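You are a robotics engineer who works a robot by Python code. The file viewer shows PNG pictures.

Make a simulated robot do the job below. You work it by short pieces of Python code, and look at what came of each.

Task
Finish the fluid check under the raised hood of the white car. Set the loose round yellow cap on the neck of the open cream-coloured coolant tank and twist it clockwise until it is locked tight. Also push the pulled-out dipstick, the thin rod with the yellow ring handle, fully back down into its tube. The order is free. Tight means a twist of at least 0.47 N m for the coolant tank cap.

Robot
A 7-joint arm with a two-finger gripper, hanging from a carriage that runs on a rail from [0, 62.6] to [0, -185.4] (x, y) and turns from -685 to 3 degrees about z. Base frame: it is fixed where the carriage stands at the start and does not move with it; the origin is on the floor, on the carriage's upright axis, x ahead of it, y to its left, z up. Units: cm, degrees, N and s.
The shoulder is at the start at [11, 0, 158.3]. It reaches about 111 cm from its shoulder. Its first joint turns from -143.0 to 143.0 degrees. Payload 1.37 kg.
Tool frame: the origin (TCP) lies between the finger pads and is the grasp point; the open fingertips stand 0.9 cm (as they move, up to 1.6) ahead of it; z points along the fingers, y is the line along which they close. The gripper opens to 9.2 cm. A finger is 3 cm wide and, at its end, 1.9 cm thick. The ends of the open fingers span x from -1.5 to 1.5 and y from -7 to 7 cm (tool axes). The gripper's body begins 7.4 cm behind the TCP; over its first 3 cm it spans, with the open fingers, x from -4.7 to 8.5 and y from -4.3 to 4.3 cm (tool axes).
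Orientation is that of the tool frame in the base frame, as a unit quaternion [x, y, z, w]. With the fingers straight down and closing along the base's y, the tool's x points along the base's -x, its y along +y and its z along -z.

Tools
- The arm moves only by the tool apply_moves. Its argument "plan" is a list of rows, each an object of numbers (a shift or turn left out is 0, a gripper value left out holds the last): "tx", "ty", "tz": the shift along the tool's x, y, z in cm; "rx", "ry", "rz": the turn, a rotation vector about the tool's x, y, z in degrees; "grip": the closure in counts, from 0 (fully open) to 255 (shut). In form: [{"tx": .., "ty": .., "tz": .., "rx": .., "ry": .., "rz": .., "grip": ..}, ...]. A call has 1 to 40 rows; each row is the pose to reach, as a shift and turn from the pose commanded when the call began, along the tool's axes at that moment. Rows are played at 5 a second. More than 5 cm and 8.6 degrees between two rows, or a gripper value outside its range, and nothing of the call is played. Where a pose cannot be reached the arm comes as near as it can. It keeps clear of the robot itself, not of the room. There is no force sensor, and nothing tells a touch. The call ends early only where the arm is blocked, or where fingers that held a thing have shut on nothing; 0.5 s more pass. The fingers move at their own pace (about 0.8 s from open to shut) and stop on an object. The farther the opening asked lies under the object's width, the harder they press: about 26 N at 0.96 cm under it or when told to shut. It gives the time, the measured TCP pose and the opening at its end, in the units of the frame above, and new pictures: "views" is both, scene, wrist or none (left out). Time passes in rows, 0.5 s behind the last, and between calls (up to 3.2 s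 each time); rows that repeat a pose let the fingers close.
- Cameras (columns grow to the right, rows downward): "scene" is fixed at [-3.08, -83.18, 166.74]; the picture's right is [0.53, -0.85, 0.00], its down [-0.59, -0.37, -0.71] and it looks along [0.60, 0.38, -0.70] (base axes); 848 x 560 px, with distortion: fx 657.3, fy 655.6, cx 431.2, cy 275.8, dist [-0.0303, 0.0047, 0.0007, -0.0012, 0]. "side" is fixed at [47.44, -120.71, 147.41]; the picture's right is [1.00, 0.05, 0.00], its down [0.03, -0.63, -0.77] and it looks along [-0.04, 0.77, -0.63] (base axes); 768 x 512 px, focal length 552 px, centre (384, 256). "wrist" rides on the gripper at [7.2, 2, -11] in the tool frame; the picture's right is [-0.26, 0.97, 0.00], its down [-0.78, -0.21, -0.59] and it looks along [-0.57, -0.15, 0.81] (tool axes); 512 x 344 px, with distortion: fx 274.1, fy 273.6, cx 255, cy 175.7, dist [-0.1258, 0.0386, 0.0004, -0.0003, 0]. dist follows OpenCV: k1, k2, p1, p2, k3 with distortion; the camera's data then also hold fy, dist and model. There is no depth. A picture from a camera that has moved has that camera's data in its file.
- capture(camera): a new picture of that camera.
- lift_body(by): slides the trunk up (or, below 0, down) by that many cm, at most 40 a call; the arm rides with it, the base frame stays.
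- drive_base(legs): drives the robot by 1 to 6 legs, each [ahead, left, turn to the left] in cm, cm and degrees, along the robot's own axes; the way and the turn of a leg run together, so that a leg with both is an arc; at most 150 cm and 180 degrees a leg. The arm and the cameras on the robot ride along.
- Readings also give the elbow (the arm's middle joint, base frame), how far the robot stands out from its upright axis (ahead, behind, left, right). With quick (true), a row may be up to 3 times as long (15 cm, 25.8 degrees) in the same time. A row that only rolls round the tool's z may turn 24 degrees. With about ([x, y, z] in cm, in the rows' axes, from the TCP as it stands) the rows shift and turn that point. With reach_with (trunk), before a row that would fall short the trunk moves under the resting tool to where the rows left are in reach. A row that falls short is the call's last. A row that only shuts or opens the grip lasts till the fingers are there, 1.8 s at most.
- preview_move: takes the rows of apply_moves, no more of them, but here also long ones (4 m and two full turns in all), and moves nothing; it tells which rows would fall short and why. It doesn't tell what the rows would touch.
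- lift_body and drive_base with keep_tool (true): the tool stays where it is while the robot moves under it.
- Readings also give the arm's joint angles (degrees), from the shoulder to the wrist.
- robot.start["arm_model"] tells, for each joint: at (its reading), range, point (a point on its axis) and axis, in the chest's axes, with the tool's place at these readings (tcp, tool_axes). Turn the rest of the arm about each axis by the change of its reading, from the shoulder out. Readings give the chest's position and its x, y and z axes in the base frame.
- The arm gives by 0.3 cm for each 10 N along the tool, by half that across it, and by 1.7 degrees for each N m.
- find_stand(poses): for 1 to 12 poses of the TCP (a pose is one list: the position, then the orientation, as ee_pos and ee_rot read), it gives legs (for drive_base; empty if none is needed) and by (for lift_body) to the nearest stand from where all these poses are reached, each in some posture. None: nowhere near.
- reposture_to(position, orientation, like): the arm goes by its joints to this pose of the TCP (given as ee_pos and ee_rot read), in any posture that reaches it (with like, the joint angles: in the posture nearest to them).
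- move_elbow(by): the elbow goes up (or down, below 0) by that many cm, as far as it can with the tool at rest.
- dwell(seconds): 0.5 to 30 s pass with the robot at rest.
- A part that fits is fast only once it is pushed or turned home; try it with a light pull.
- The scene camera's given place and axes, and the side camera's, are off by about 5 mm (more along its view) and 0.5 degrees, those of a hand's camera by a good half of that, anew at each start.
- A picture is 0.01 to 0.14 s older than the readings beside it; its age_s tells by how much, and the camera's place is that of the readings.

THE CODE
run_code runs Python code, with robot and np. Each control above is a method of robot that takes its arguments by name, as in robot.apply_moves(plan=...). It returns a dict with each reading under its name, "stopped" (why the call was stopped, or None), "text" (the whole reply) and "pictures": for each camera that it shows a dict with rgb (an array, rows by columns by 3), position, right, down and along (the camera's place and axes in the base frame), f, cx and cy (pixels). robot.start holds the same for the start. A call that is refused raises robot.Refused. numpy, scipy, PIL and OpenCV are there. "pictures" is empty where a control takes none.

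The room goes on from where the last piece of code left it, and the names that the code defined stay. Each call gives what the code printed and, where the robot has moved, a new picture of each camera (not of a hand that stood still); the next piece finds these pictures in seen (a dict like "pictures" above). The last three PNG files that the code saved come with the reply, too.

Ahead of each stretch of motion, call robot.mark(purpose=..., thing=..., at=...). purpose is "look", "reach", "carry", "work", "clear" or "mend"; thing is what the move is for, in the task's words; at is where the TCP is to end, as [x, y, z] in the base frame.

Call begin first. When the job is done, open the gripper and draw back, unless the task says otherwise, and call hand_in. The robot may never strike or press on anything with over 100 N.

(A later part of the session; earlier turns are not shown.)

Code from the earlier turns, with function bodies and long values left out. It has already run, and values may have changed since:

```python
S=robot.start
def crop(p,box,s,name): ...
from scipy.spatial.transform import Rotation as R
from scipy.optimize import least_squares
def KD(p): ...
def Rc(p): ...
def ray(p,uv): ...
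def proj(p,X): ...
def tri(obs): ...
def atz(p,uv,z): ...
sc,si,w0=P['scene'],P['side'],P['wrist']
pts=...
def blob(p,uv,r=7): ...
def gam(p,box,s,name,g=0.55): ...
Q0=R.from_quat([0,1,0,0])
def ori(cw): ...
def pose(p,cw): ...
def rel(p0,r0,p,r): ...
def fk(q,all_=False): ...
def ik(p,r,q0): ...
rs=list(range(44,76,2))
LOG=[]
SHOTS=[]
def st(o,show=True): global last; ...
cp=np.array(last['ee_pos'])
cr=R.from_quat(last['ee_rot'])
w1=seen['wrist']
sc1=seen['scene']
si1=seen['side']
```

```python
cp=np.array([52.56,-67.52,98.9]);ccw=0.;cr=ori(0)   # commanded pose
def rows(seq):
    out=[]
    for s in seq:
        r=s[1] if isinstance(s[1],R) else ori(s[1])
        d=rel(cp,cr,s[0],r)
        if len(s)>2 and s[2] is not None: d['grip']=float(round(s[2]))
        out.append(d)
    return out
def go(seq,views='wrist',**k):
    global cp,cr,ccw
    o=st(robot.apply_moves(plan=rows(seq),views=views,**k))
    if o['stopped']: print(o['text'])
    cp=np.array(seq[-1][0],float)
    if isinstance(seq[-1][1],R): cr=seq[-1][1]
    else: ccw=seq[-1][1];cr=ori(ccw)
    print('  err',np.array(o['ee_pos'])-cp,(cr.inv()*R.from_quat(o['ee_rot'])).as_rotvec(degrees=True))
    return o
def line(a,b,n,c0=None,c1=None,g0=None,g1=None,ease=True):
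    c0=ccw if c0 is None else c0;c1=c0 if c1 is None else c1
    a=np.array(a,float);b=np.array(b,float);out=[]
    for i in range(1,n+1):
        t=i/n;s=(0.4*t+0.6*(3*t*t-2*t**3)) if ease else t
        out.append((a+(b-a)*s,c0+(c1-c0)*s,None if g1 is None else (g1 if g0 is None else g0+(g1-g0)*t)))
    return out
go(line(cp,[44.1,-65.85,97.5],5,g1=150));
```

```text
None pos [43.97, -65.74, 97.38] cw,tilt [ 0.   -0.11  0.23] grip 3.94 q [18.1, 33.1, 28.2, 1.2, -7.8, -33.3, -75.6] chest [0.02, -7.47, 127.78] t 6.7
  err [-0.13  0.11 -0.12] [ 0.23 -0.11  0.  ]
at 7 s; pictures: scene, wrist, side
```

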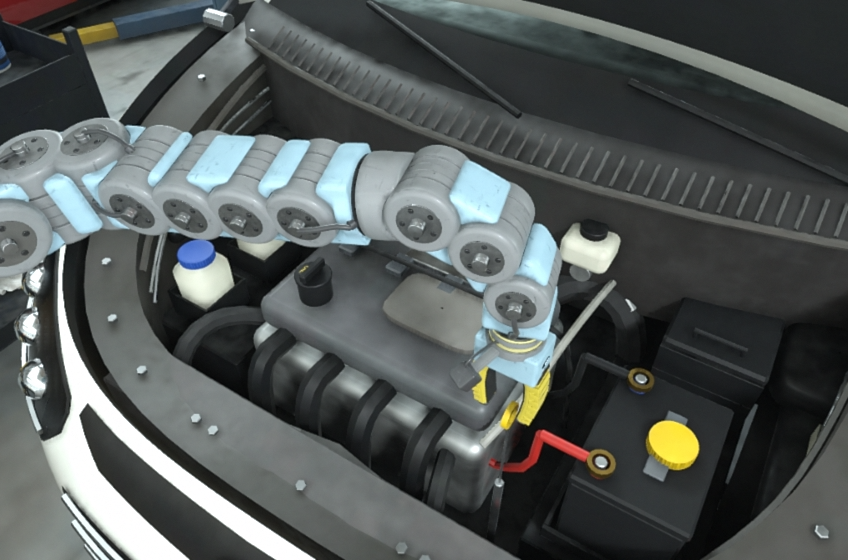

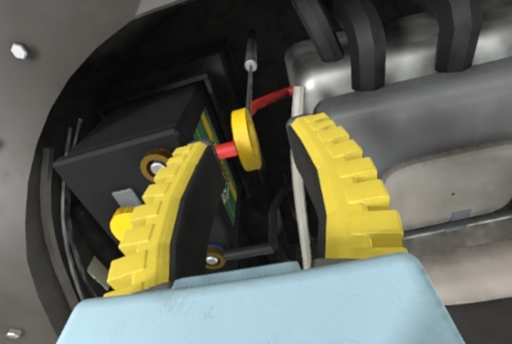

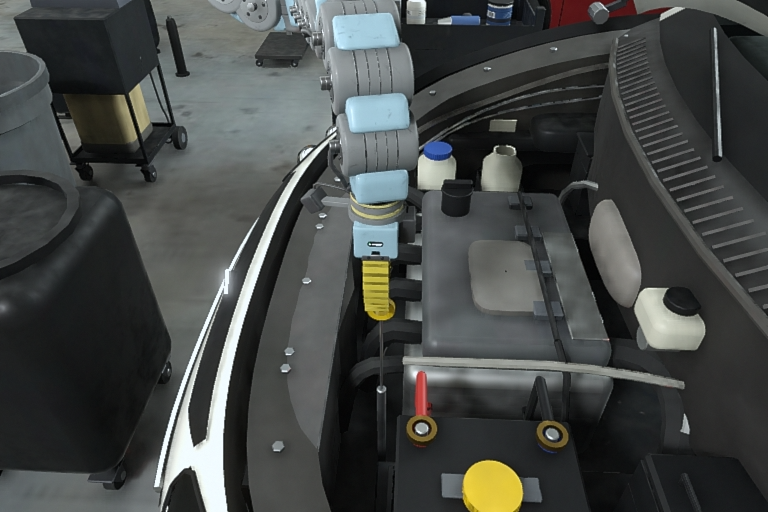

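```python
w2=seen['wrist'];sc2=seen['scene'];si2=seen['side']
print(w2['position'],SHOTS[-1][0]['position'])
gam(w2,(0,0,512,344),3,'a.png',.7)
gam(si2,(330,220,430,340),8,'b.png',.8)
gam(w2,(170,30,350,200),6,'c.png',.8)
```

```text
[ 36.81 -63.76 108.31] [ 36.81 -63.76 108.31]
at 7 s; pictures: a.png, b.png, c.png
```

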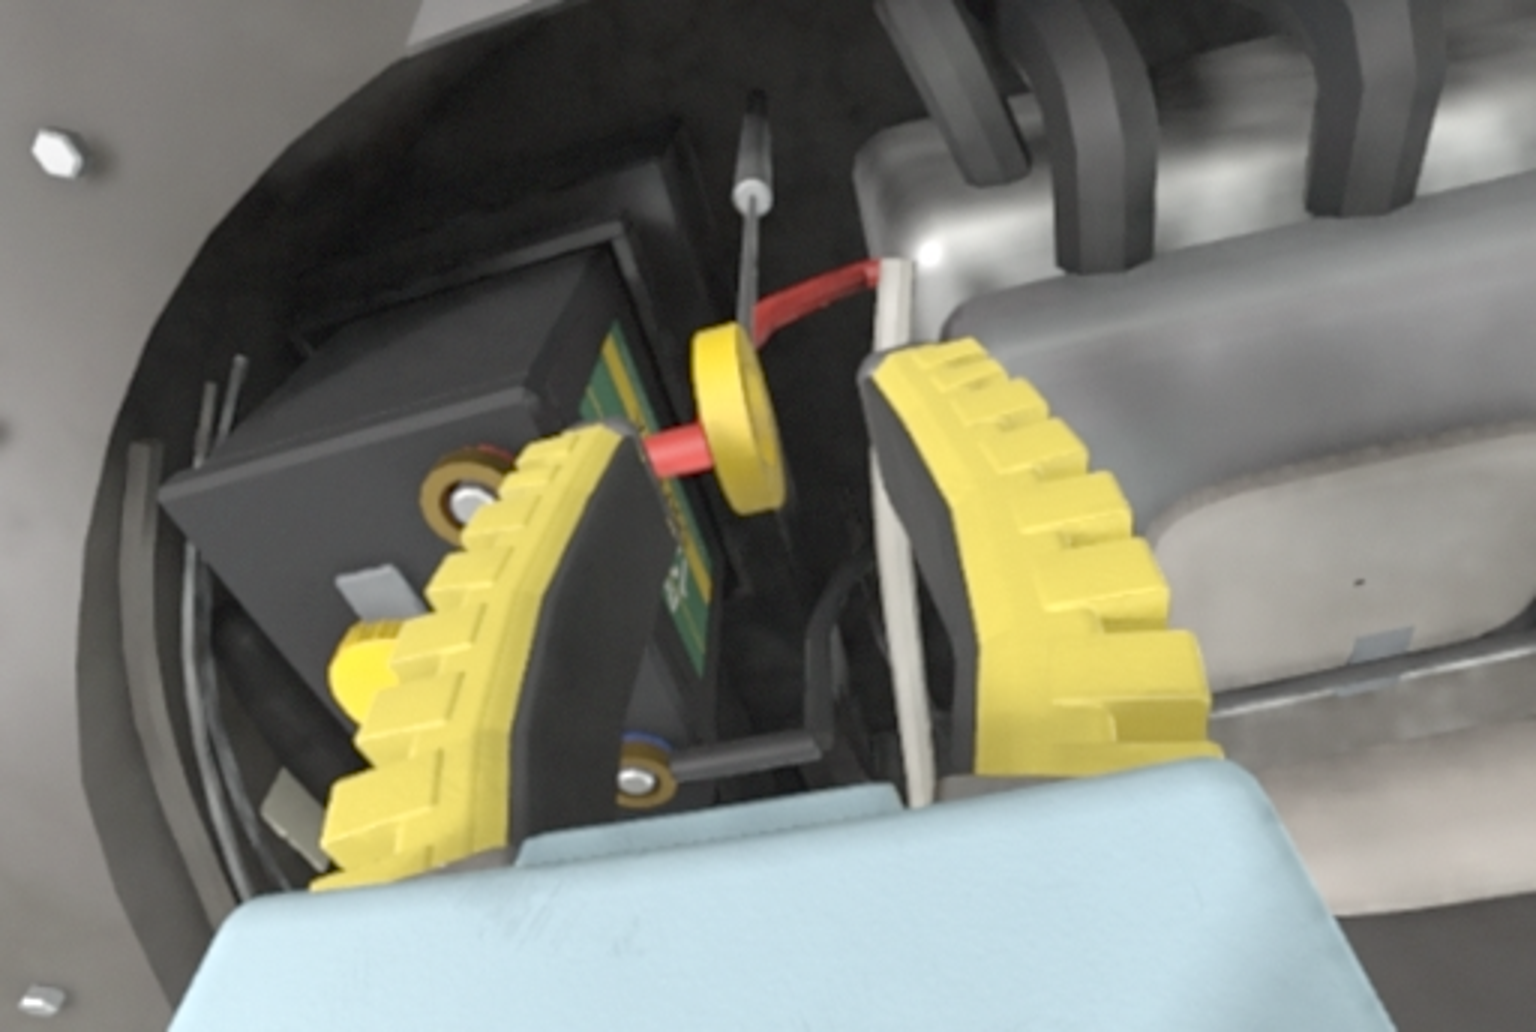

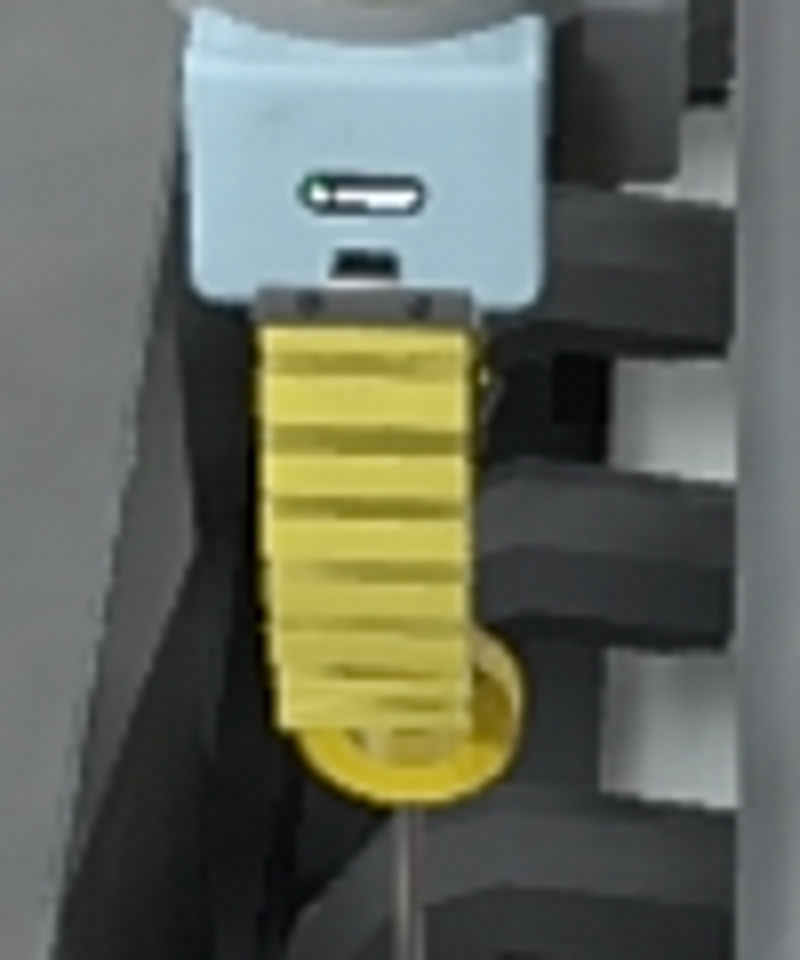

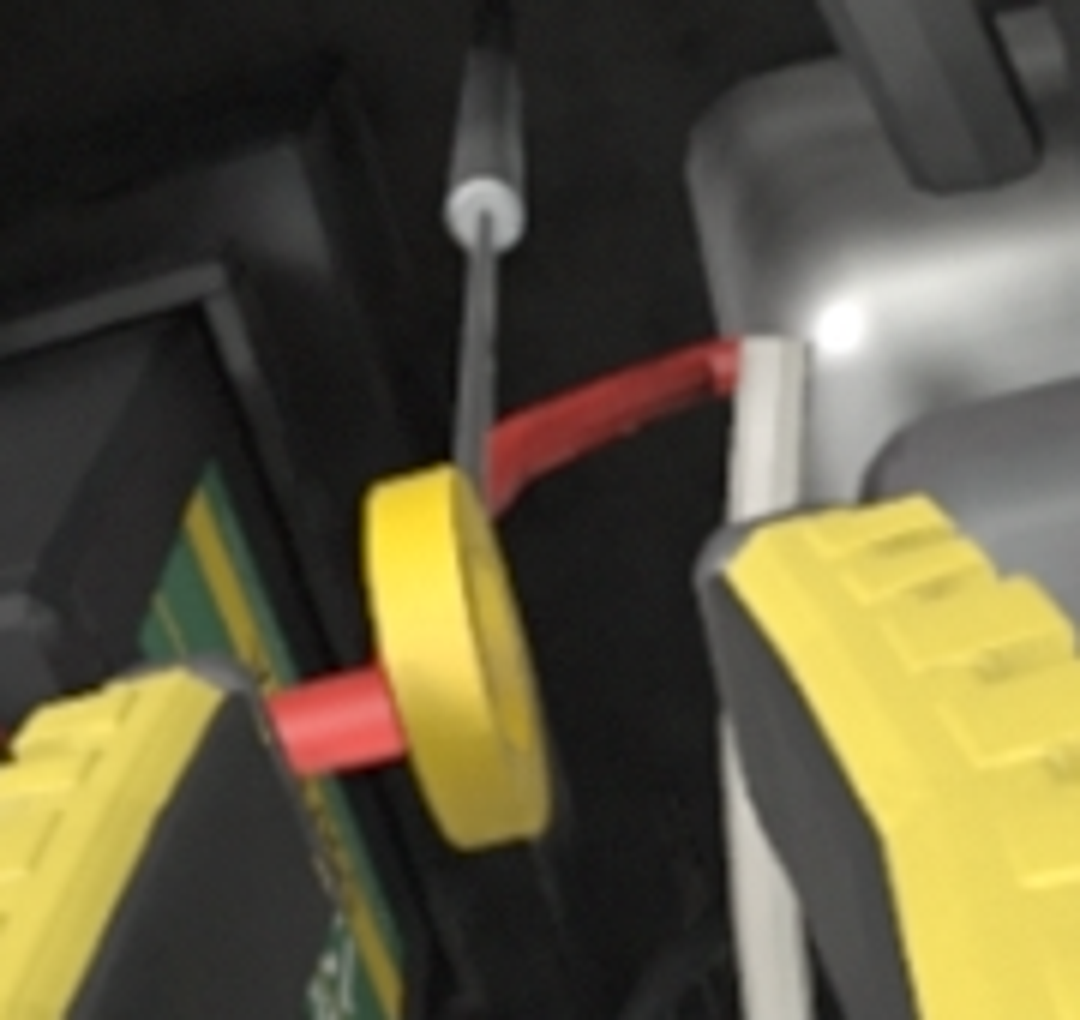

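```python
CAM={'sc':sc,'si':si,'w0':w0,'w1':w1,'w2':w2}
name={id(sc):'sc',id(si):'si',id(w0):'w0'}
OBS={k:{name[id(p)]:np.array(uv,float) for p,uv in o} for k,o in pts.items() if k not in('brake','oil')}
def add(k,c,uv): OBS.setdefault(k,{})[c]=np.array(uv,float)
add('dot','sc',(884/2,616/2));add('dot','si',(350+936/6,170+607/6))
add('tpos','w1',(421/3,265/3));add('tneg','w1',(605/3,633/3));add('dot','w1',(1411/3,398.5/3));add('pipe_end','w1',(895/3,8/3))
add('tneg','w2',(634/3,780/3));add('dot','w2',(1359/3,582/3));add('pipe_end','w2',(170+773/6,30+338/6))
add('tube','w2',(170+486/6,30+215/6));add('ring','w2',(170+458/6,30+657/6))
add('strapA','sc',(450+773/4,370+405/4));add('strapA','si',(340+406/4,280+774/4));add('strapA','w0',(90+196/5,402/5));add('strapA','w1',(335/3,361/3));add('strapA','w2',(391/3,566/3))
add('strapB','sc',(450+854/4,370+443/4));add('strapB','si',(340+410/4,280+869/4));add('strapB','w0',(90+127/5,425/5));add('strapB','w1',(272/3,381/3));add('strapB','w2',(335/3,580/3))
add('bR','w2',(55/3,153/3));add('bR','si',blob(si,(278,446),9))
print(tri([(CAM[c],uv) for c,uv in OBS['bR'].items()]));del OBS['bR']
# tool pose from each wrist picture's own data
Rm=R.from_quat(S['ee_rot']).inv().as_matrix()@Rc(w0).T;pm=np.array([7.2,1.96,-11.0])
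def toolpose(w):
    Rt=Rc(w).T@Rm.T;return np.array(w['position'])-Rt@pm,Rt
for w in (w0,w1,w2): print(toolpose(w)[0])
TOBS=[('si','w0',(462,22.5)),('si','w1',(449.5,245.7)),('si','w2',(375.25,244.25)),('sc','w0',(559,135)),('sc','w1',(590.7,312.7))]
SYM=[('w1',(440/3,489/3),(1091/3,335/3)),('w2',(170+222/6,30+690/6),(170+725/6,30+570/6))]
def adj(p,d):
    M=Rc(p);q=dict(p);q['position']=np.array(p['position'])+M.T@d[:3]
    M2=R.from_rotvec(d[3:6],degrees=True).as_matrix().T@M
    q['right'],q['down'],q['along']=M2;return q
def bundle():
    global C,X,DW,led
    ks=list(OBS);ws=[c for c in CAM if c[0]=='w']
    X0=[tri([(CAM[c],uv) for c,uv in OBS[k].items()])[0] for k in ks]
    x0=np.r_[np.zeros(18+6*len(ws)),[0,-4.3,-9],np.tile([1.4,3,1],len(SYM)),np.ravel(X0)]
    def un(x):
        C={'sc':adj(sc,x[:6]),'si':adj(si,x[6:12])};T={}
        for i,w in enumerate(ws):
            a=adj(CAM[w],x[18+6*i:24+6*i]);T[w]=toolpose(a);C[w]=adj(a,x[12:18])
        n=18+6*len(ws);m=n+3+3*len(SYM)
        return C,T,x[n:n+3],x[n+3:m].reshape(-1,3),dict(zip(ks,x[m:].reshape(-1,3)))
    def f(x):
        C,T,led,sy,X=un(x)
        r=[x[:12]/np.tile([.35,.35,.6,.35,.35,.35],2),x[12:18]/np.array([.2,.2,.3,.2,.2,.2]),x[18:18+6*len(ws)]/np.tile([.05]*3+[.07]*3,len(ws)),[led[0]/.05,(led[1]+4.3)/.2],(sy[:,0]-1.45)/.15]
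        for c in C:
            kk=[k for k in ks if c in OBS[k]]
            if kk: r.append((proj(C[c],[X[k] for k in kk])-np.array([OBS[k][c] for k in kk])).ravel()/.4)
        for c,w,uv in TOBS: r.append((proj(C[c],T[w][0]+T[w][1]@led)-uv)/.5)
        for (w,a,b),s in zip(SYM,sy):
            r.append((proj(C[w],T[w][0]+T[w][1]@(s*[1,-1,1]))-a)/.7);r.append((proj(C[w],T[w][0]+T[w][1]@s)-b)/.7)
        return np.concatenate(r)
    s=least_squares(f,x0,loss='soft_l1',f_scale=2,max_nfev=30)
    C,T,led,sy,X=un(s.x);DW=s.x[12:18]
    print('rms',np.sqrt((s.fun**2).mean()),'\n',s.x[:18].reshape(3,6),'\nled',led,'tips',sy)
    for k in ks:
        if k[0]!='b' or k=='blue': print(k,X[k],{c:np.round(proj(C[c],X[k])-uv,1).tolist() for c,uv in OBS[k].items()})
bundle()
```

```text
(array([ 33.93, -83.53,  86.26]), [array([-17.06, -17.09]), array([11.85,  0.39])])
[ 52.52 -60.13 120.87]
[ 52.53 -67.55  98.9 ]
[ 44.   -65.77  97.31]
rms 0.5493698244760747 
 [[ 0.09 -0.23  0.48  0.13  0.51  0.17]
 [ 0.21  0.23 -0.19  0.01  0.01  0.14]
 [-0.09 -0.04 -0.15 -0.02  0.02 -0.13]] 
led [ 0.   -4.19 -9.96] tips [[1.41 5.44 0.43]
 [1.5  2.08 0.57]]
cap [ 58.98 -86.64  83.66] {'sc': [0.1, 0.3], 'si': [0.1, -0.2], 'w0': [0.1, 0.2]}
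tpos [ 50.42 -78.79  83.8 ] {'sc': [0.1, 0.1], 'si': [-0.1, -0.0], 'w0': [0.1, -0.2], 'w1': [0.0, 0.2]}
tneg [ 67.41 -78.85  83.81] {'sc': [0.0, -0.1], 'si': [-0.3, 0.4], 'w0': [-0.0, -0.1], 'w1': [0.4, -0.0], 'w2': [-0.1, 0.5]}
ring [ 44.44 -66.51  93.45] {'sc': [0.1, -0.5], 'si': [-0.1, 0.2], 'w2': [-0.0, -0.1]}
tube [ 44.42 -66.52  75.52] {'sc': [-0.3, -0.6], 'si': [-0.0, 0.3], 'w2': [-0.2, -0.1]}
neck [72.15  6.71 78.95] {'sc': [0.0, -0.1], 'si': [-0.1, 0.1]}
blue [55.05  6.58 79.35] {'sc': [-0.0, -0.1], 'si': [-0.1, 0.1]}
dot [ 66.03 -43.49  81.21] {'sc': [0.2, -0.1], 'si': [-0.2, 0.2], 'w0': [0.2, -0.2], 'w1': [-0.0, 0.1], 'w2': [0.1, 0.0]}
pipe_end [ 47.76 -61.65  77.06] {'sc': [-0.6, 1.4], 'si': [0.3, -0.9], 'w0': [-0.2, 0.2], 'w1': [-0.1, 0.2], 'w2': [-0.1, 0.1]}
strapA [ 52.96 -84.38  82.53] {'sc': [0.0, -0.3], 'si': [0.1, 0.2], 'w0': [-0.4, -0.3], 'w1': [-0.2, -0.2], 'w2': [0.4, 0.1]}
strapB [ 53.02 -87.34  82.44] {'sc': [0.2, 0.2], 'si': [0.3, -0.2], 'w0': [0.1, -0.1], 'w1': [-0.1, -0.0], 'w2': [-0.1, -0.1]}
at 7 s; pictures: none, as the robot has not moved
```

```python
robot.mark(purpose='reach',thing='dipstick',at=[44.45,-66.5,93.7])
g=[44.52,-66.58,93.85]
go(line(cp,g,3,g1=170)+[(g,0,255)]);
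gam(last['pictures']['wrist'],(150,30,370,250),5,'c.png',.8)
```

```text
None pos [44.59, -66.42, 93.69] cw,tilt [-0.11  0.   -0.  ] grip 0.12 q [22.1, 32.6, 25.8, -0.2, -6.0, -31.4, -74.0] chest [0.03, -7.44, 127.78] t 8.2
  err [ 0.07  0.16 -0.16] [ 0.    0.   -0.11]
at 8 s; pictures: scene, wrist, side, c.png
```

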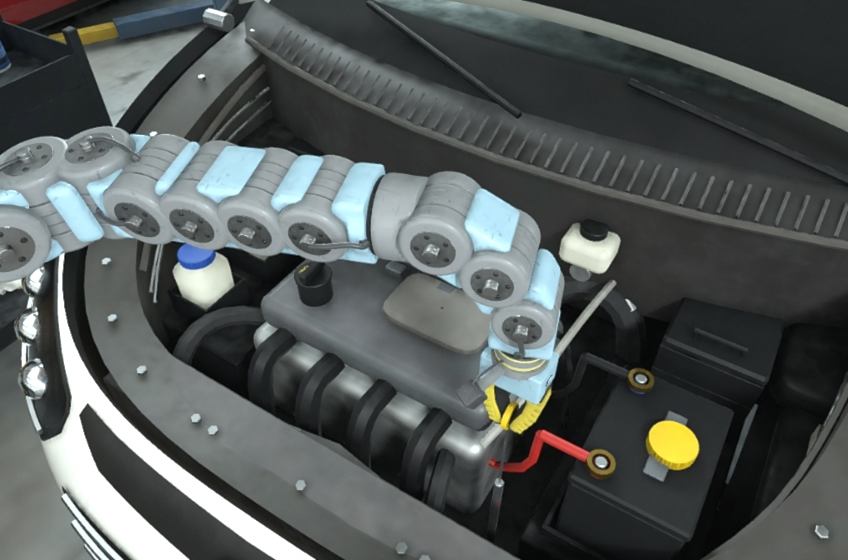

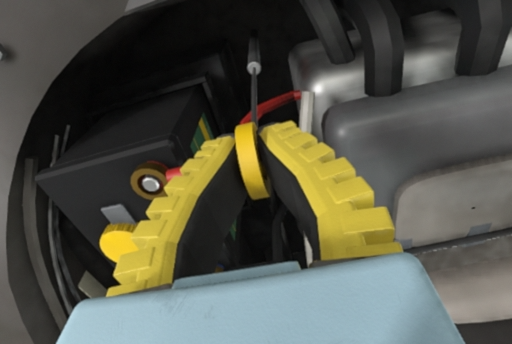

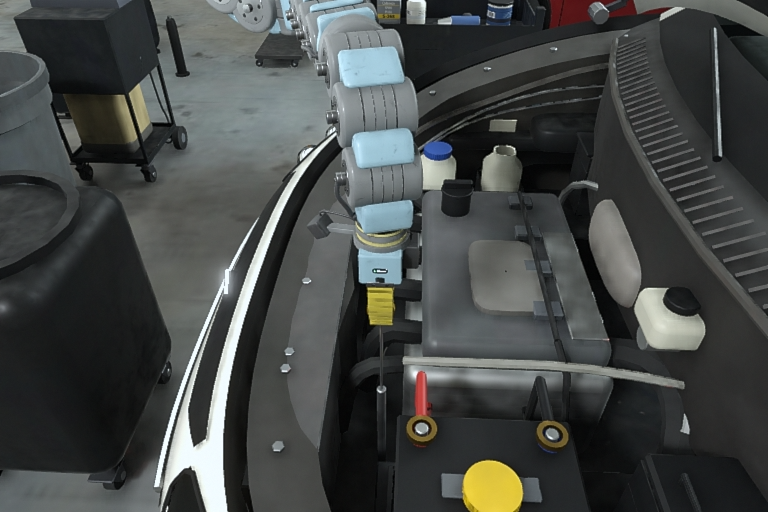

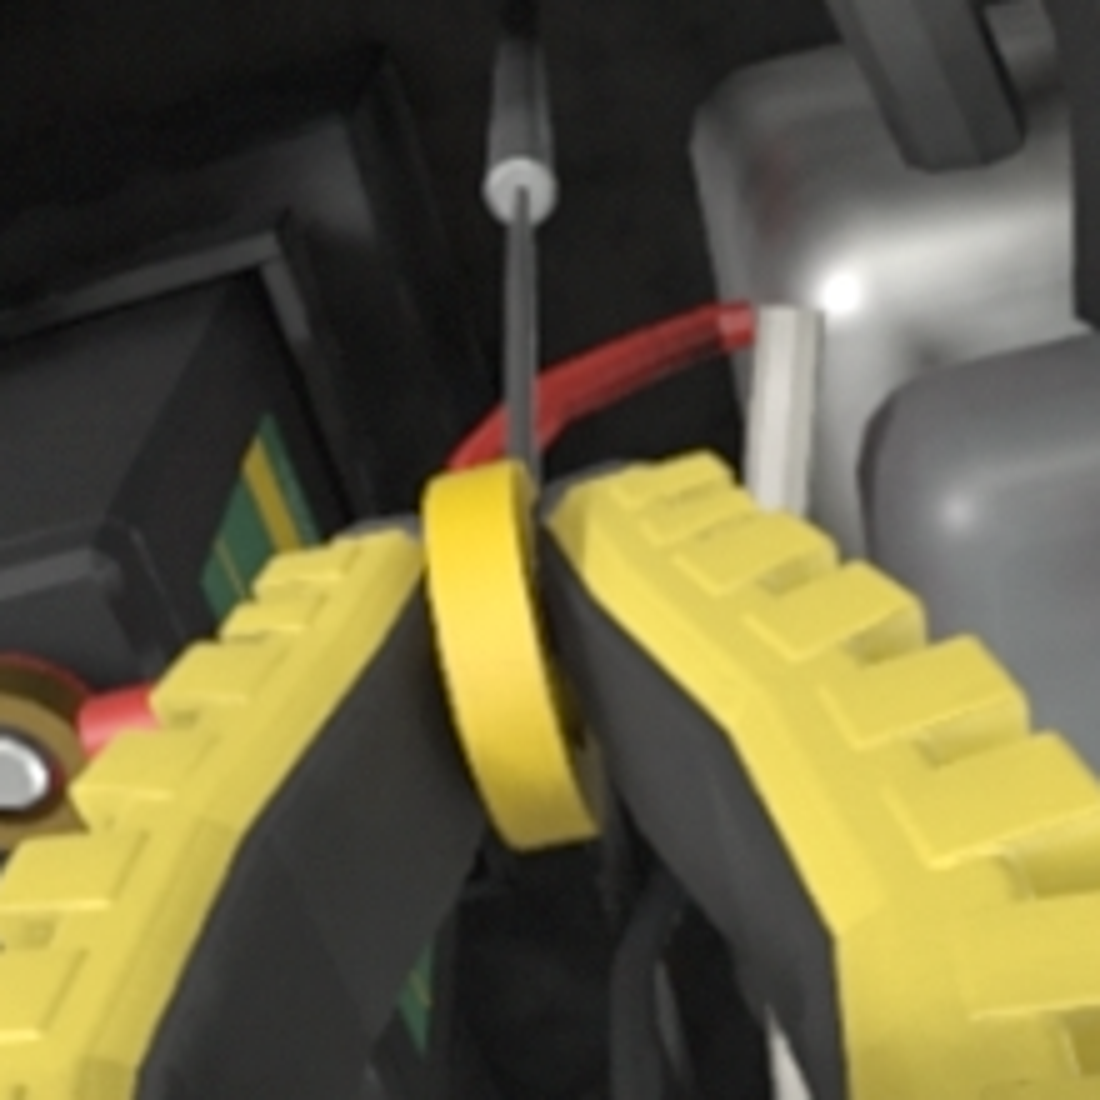

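```python
w3=seen['wrist'];sc3=seen['scene'];si3=seen['side']
robot.mark(purpose='work',thing='dipstick',at=[44.45,-66.5,77.5])
go(line(cp,cp-[0,0,14],10));
print(toolpose(w3)[0],toolpose(last['pictures']['wrist'])[0])
gam(last['pictures']['wrist'],(150,30,370,250),5,'c.png',.8)
def snap(c): return robot.capture(camera=c)['pictures'][c]
gam(snap('side'),(340,330,420,430),8,'a.png',.8);gam(snap('scene'),(455,430,545,530),8,'b.png',.8)
```

```text
None pos [44.71, -66.29, 79.61] cw,tilt [ 0.    0.23 -0.23] grip 0.12 q [32.3, 28.4, 18.9, -1.9, 2.8, -26.2, -70.5] chest [0.03, -7.43, 127.78] t 10.6
  err [ 0.19  0.29 -0.24] [-0.23  0.23  0.  ]
[ 44.57 -66.44  93.84] [ 44.62 -66.53  79.67]
at 11 s; pictures: scene, wrist, side, c.png, a.png, b.png
```

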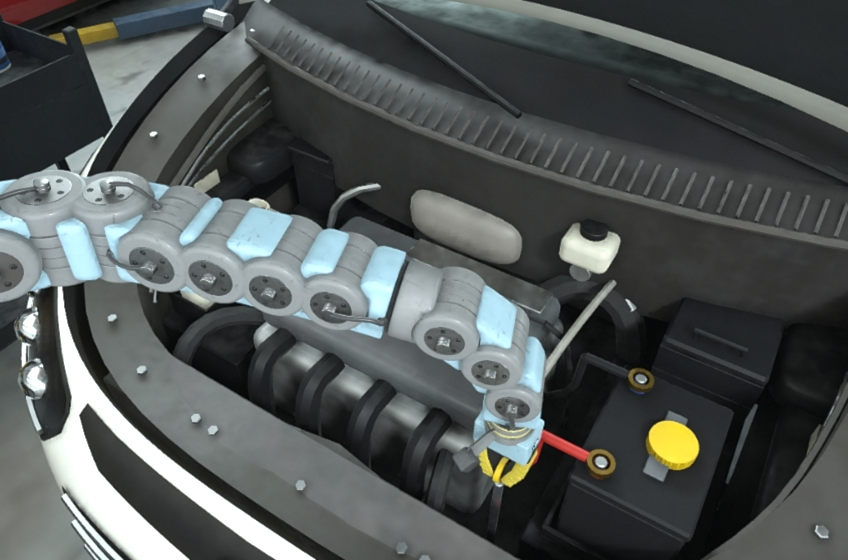

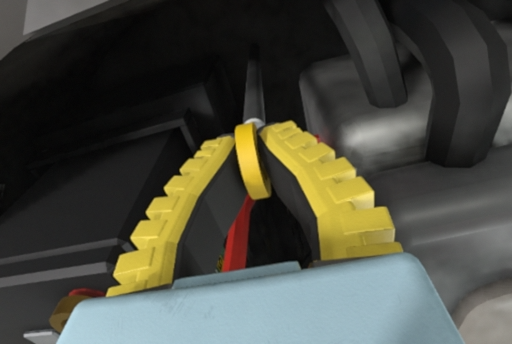

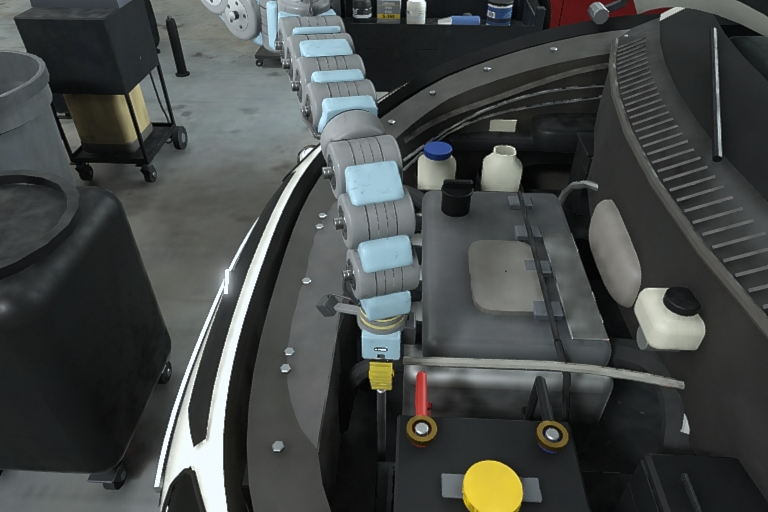

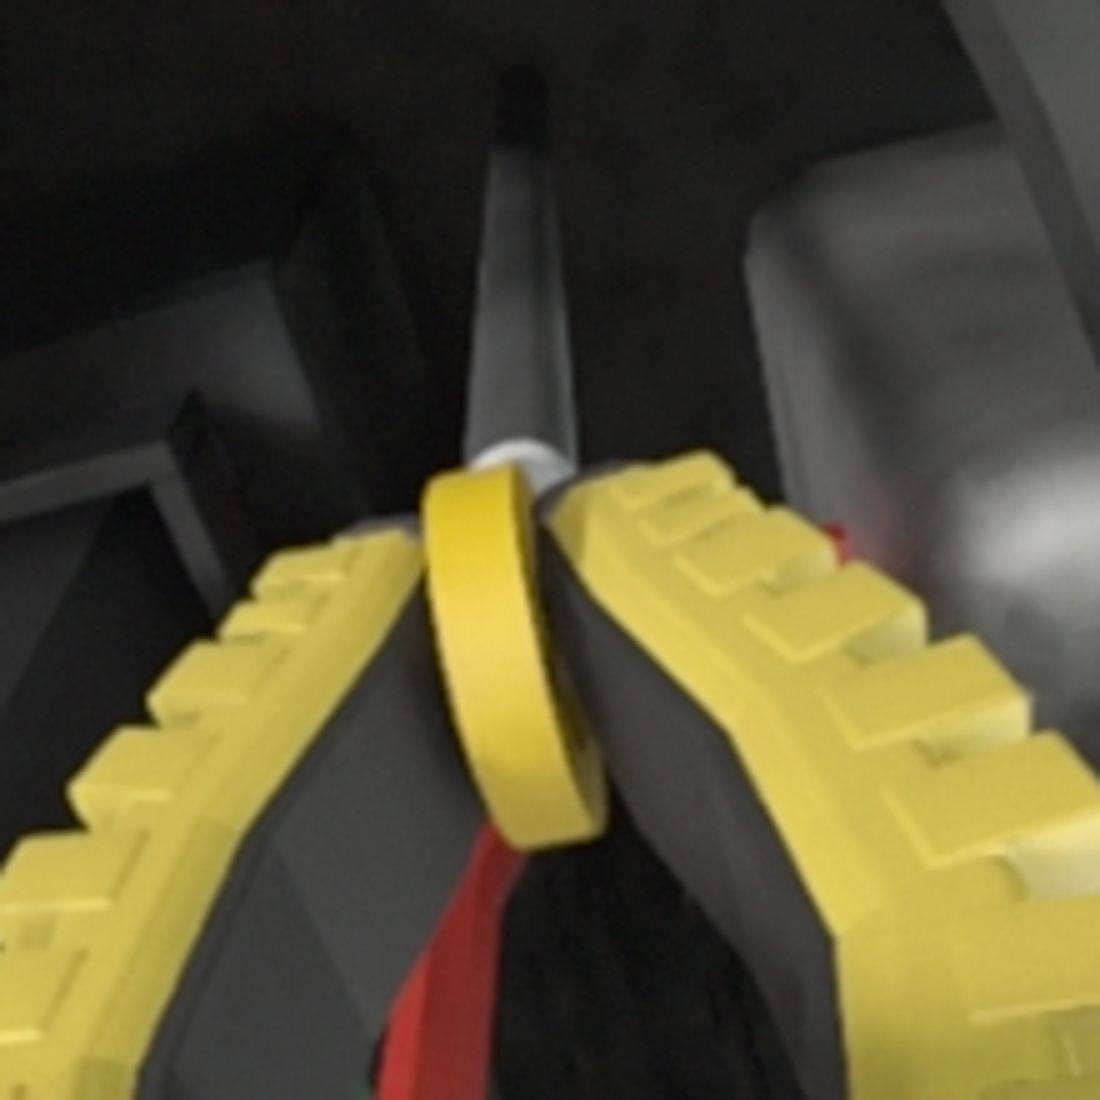

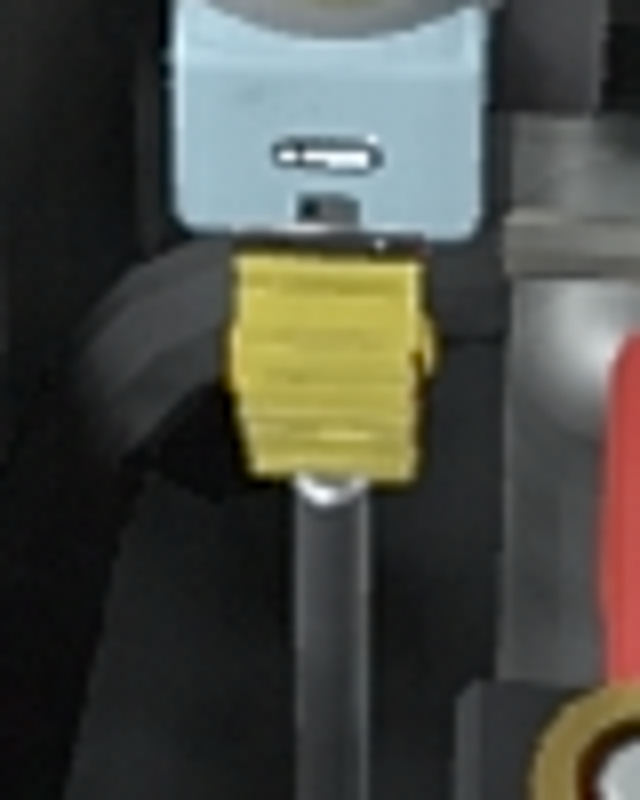

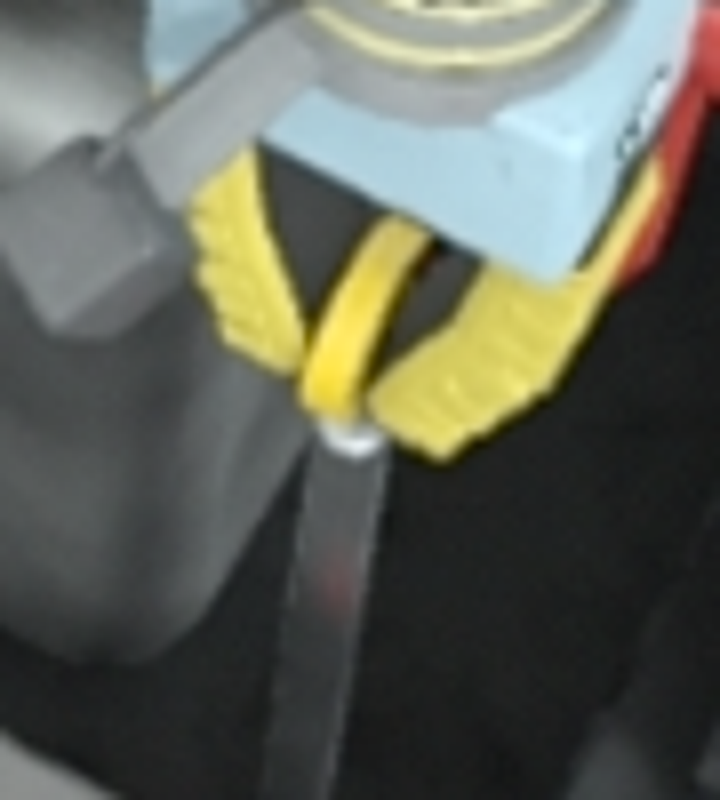

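```python
w4=seen['wrist'];sc4=seen['scene'];si4=seen['side']
go(line(cp,cp-[0,0,2.35],5));
print(toolpose(last['pictures']['wrist'])[0])
gam(last['pictures']['wrist'],(150,30,370,250),5,'c.png',.8)
gam(snap('side'),(340,330,420,430),8,'a.png',.8);gam(snap('scene'),(455,430,545,530),8,'b.png',.8)
```

```text
None pos [44.62, -66.33, 78.09] cw,tilt [ 0.    0.   -0.11] grip 1.5 q [34.1, 27.7, 17.7, -1.6, 4.2, -25.9, -70.1] chest [0.01, -7.38, 127.81] t 12.0
  err [0.1  0.25 0.59] [-0.11  0.    0.  ]
[ 44.61 -66.41  77.98]
at 12 s; pictures: scene, wrist, side, c.png, a.png, b.png
```

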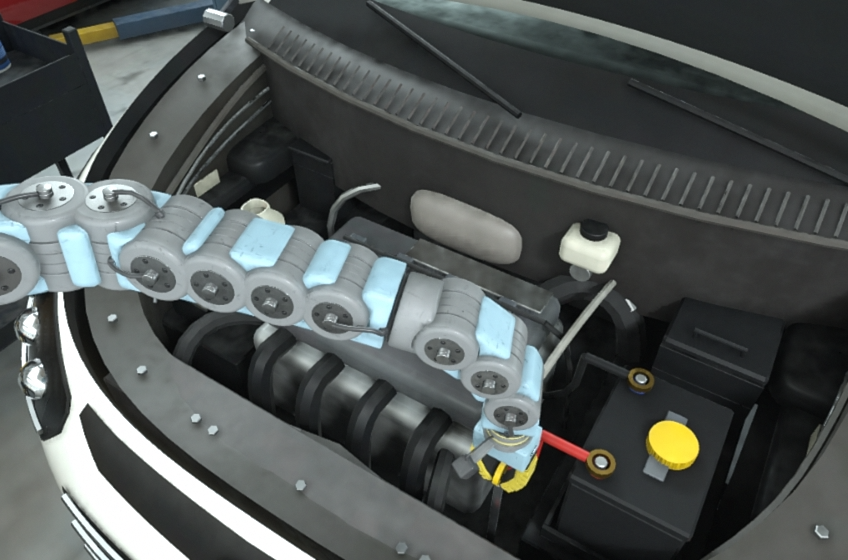

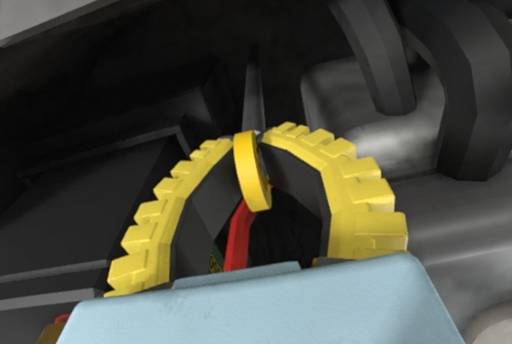

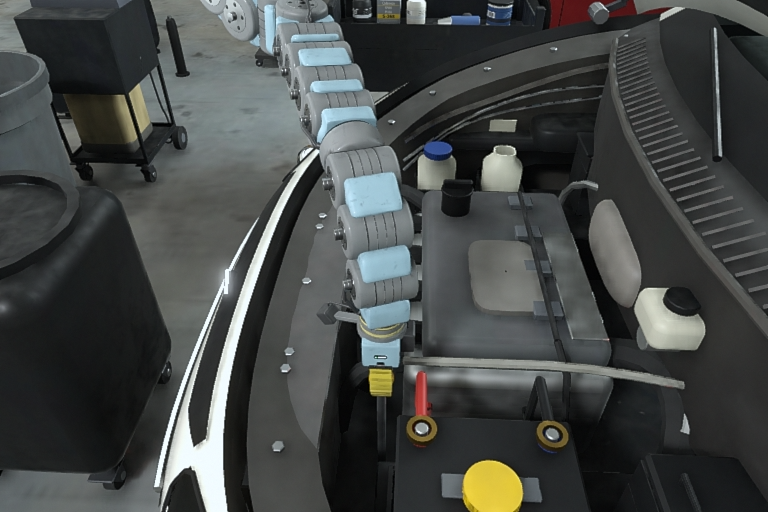

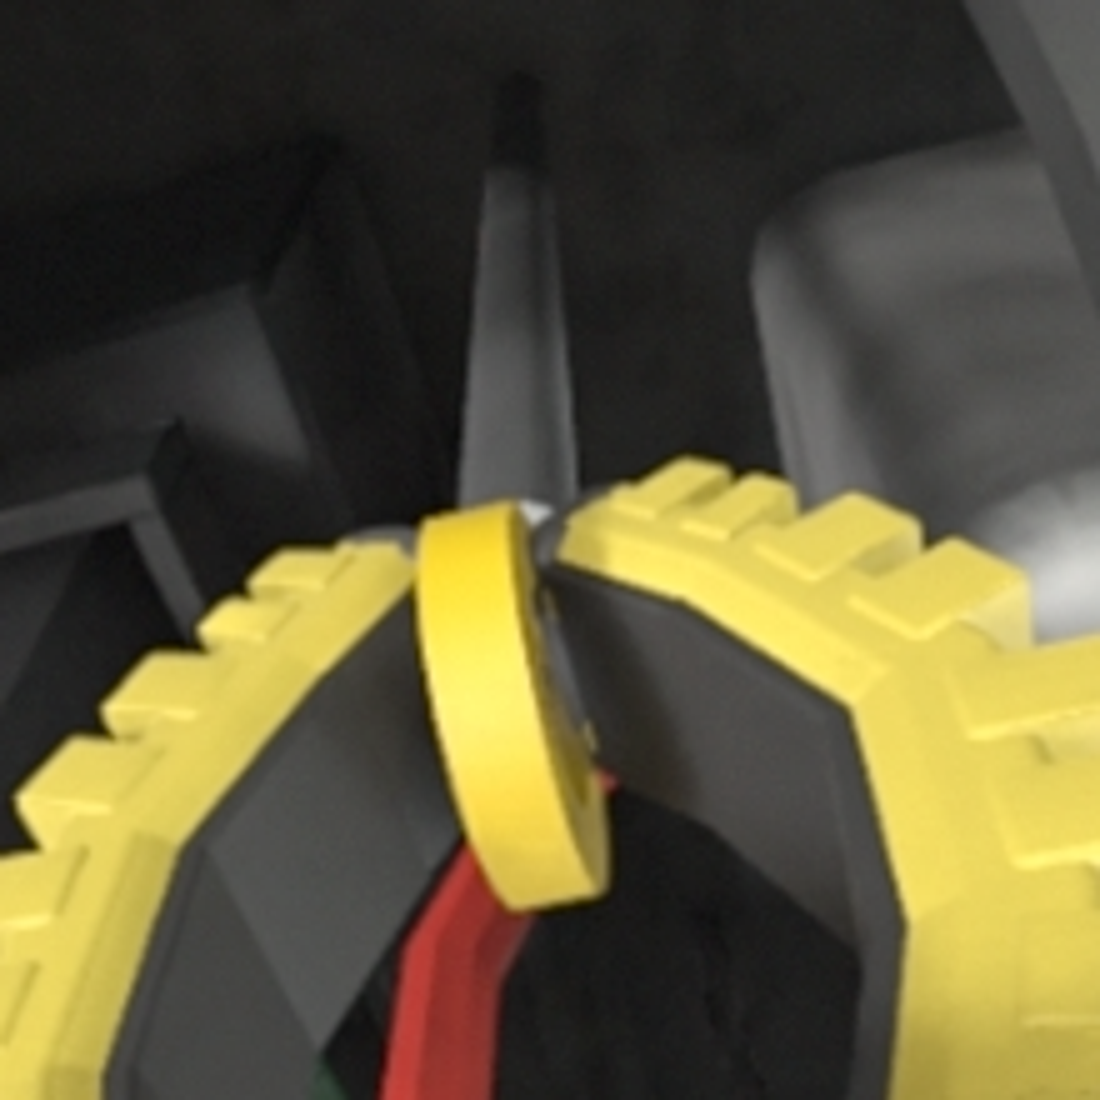

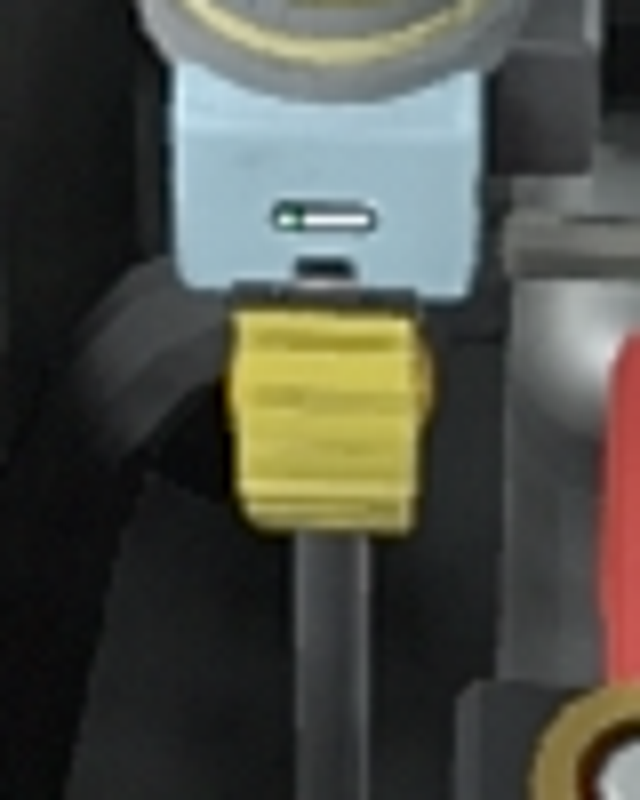

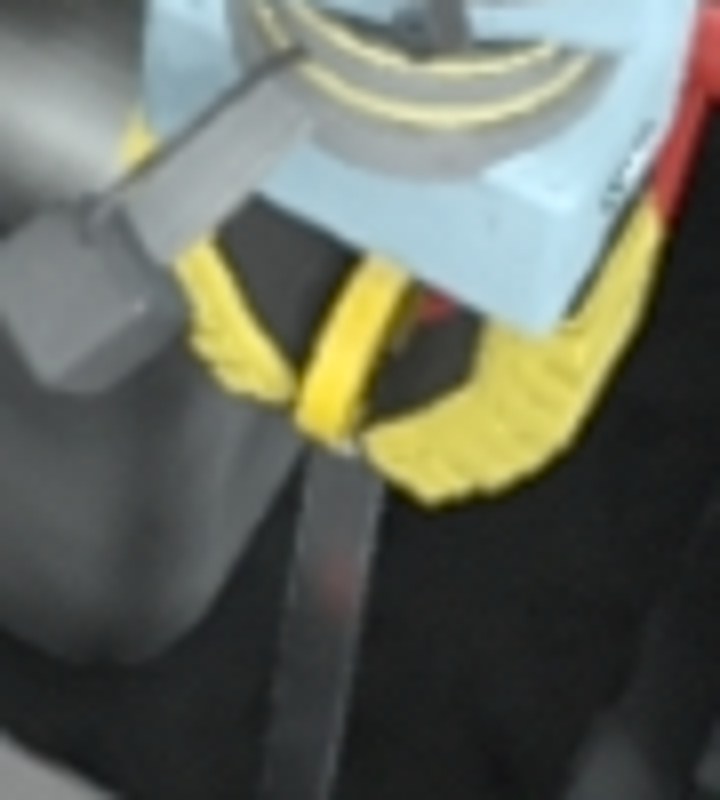

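```python
w5=seen['wrist'];sc5=seen['scene'];si5=seen['side']
CAM.update(w3=w3,w4=w4,w5=w5)
add('tube','w3',(150+520/5,30+189/5));add('ring','w3',(150+515/5,30+655/5));add('pipe_end','w3',(150+790/5,30+307/5))
add('tpos','w3',blob(w3,(151,184),9))
TOBS+= [('si','w4',(340+328/8,330+156/8)),('si','w5',(340+324/8,330+217/8)),('sc','w4',(455+643/8,430+115/8)),('sc','w5',(455+628/8,430+169/8))]
bundle()
def ringbox(p,c,r=1.95,t=.45):
    a=np.linspace(0,2*np.pi,200);Pn=np.concatenate([np.c_[r*np.cos(a),0*a+s*t,r*np.sin(a)] for s in(-1,1)])+c
    u=proj(p,Pn);return (np.r_[u.min(0),u.max(0)]-[150,30,150,30])*5
for r in (1.9,2.0): print(r,ringbox(C['w3'],X['ring'],r),'seen 424,461,607,850')
for z in (79.2,79.4): print('w4',z,ringbox(C['w4'],np.r_[X['ring'][:2],z]),'seen 424,463,607,850')
for z in (78.2,78.4,78.6): print('w5',z,ringbox(C['w5'],np.r_[X['ring'][:2],z]),'seen 417,500,610,912')
```

```text
rms 0.5346017253772245 
 [[ 0.05 -0.21  0.58  0.14  0.56  0.11]
 [ 0.21  0.19 -0.15 -0.04  0.04  0.08]
 [-0.08 -0.02 -0.12 -0.06 -0.01 -0.14]] 
led [ 0.   -4.17 -9.94] tips [[1.41 5.4  0.35]
 [1.5  2.07 0.5 ]]
cap [ 59.03 -86.65  83.71] {'sc': [0.1, 0.4], 'si': [0.1, -0.2], 'w0': [0.1, 0.2]}
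tpos [ 50.49 -78.81  83.83] {'sc': [0.1, 0.0], 'si': [-0.0, -0.1], 'w0': [0.2, -0.2], 'w1': [0.1, 0.2], 'w3': [-0.2, -0.1]}
tneg [ 67.45 -78.88  83.85] {'sc': [0.1, -0.0], 'si': [-0.3, 0.4], 'w0': [-0.0, -0.1], 'w1': [0.4, -0.0], 'w2': [-0.0, 0.5]}
ring [ 44.47 -66.56  93.47] {'sc': [0.2, -0.4], 'si': [-0.1, 0.2], 'w2': [-0.3, -0.2], 'w3': [0.3, 0.0]}
tube [ 44.47 -66.57  75.54] {'sc': [-0.4, -0.5], 'si': [-0.1, 0.3], 'w2': [-0.3, -0.2], 'w3': [0.0, 0.1]}
neck [72.14  6.57 78.96] {'sc': [0.0, -0.1], 'si': [-0.1, 0.1]}
blue [55.06  6.43 79.34] {'sc': [-0.0, -0.1], 'si': [-0.1, 0.1]}
dot [ 66.07 -43.55  81.23] {'sc': [0.2, -0.1], 'si': [-0.1, 0.2], 'w0': [0.2, -0.2], 'w1': [-0.0, 0.1], 'w2': [0.1, 0.0]}
pipe_end [ 47.82 -61.68  77.1 ] {'sc': [-0.7, 1.3], 'si': [0.3, -1.1], 'w0': [-0.2, 0.2], 'w1': [-0.0, 0.2], 'w2': [0.1, 0.1], 'w3': [-0.3, -0.1]}
strapA [ 53.01 -84.4   82.56] {'sc': [0.0, -0.2], 'si': [0.2, 0.1], 'w0': [-0.4, -0.3], 'w1': [-0.2, -0.2], 'w2': [0.5, 0.1]}
strapB [ 53.07 -87.36  82.48] {'sc': [0.2, 0.3], 'si': [0.3, -0.3], 'w0': [0.1, -0.1], 'w1': [-0.1, -0.0], 'w2': [-0.0, -0.1]}
1.9 [414.14 457.28 604.18 851.15] seen 424,461,607,850
2.0 [410.7  447.23 606.37 861.11] seen 424,461,607,850
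w4 79.2 [418.93 443.18 610.59 845.61] seen 424,463,607,850
w4 79.4 [417.48 451.71 611.53 858.96] seen 424,463,607,850
w5 78.2 [404.17 476.19 605.69 895.22] seen 417,500,610,912
w5 78.4 [402.49 485.62 606.64 909.9 ] seen 417,500,610,912
w5 78.6 [400.77 495.27 607.62 924.97] seen 417,500,610,912
at 12 s; pictures: none, as the robot has not moved
```

```python
go(line(cp,cp-[0,0,0.55],2));
print(toolpose(last['pictures']['wrist'])[0])
gam(last['pictures']['wrist'],(150,30,370,250),5,'c.png',.8)
gam(snap('scene'),(455,430,545,530),8,'b.png',.8)
```

```text
None pos [44.67, -66.35, 77.41] cw,tilt [-0.   -0.11 -0.23] grip 1.49 q [35.0, 27.3, 16.9, -1.4, 4.7, -25.9, -69.7] chest [-0.01, -7.39, 127.8] t 12.9
  err [0.15 0.23 0.46] [-0.23 -0.11  0.  ]
[ 44.59 -66.35  77.42]
at 13 s; pictures: scene, wrist, side, c.png, b.png
```

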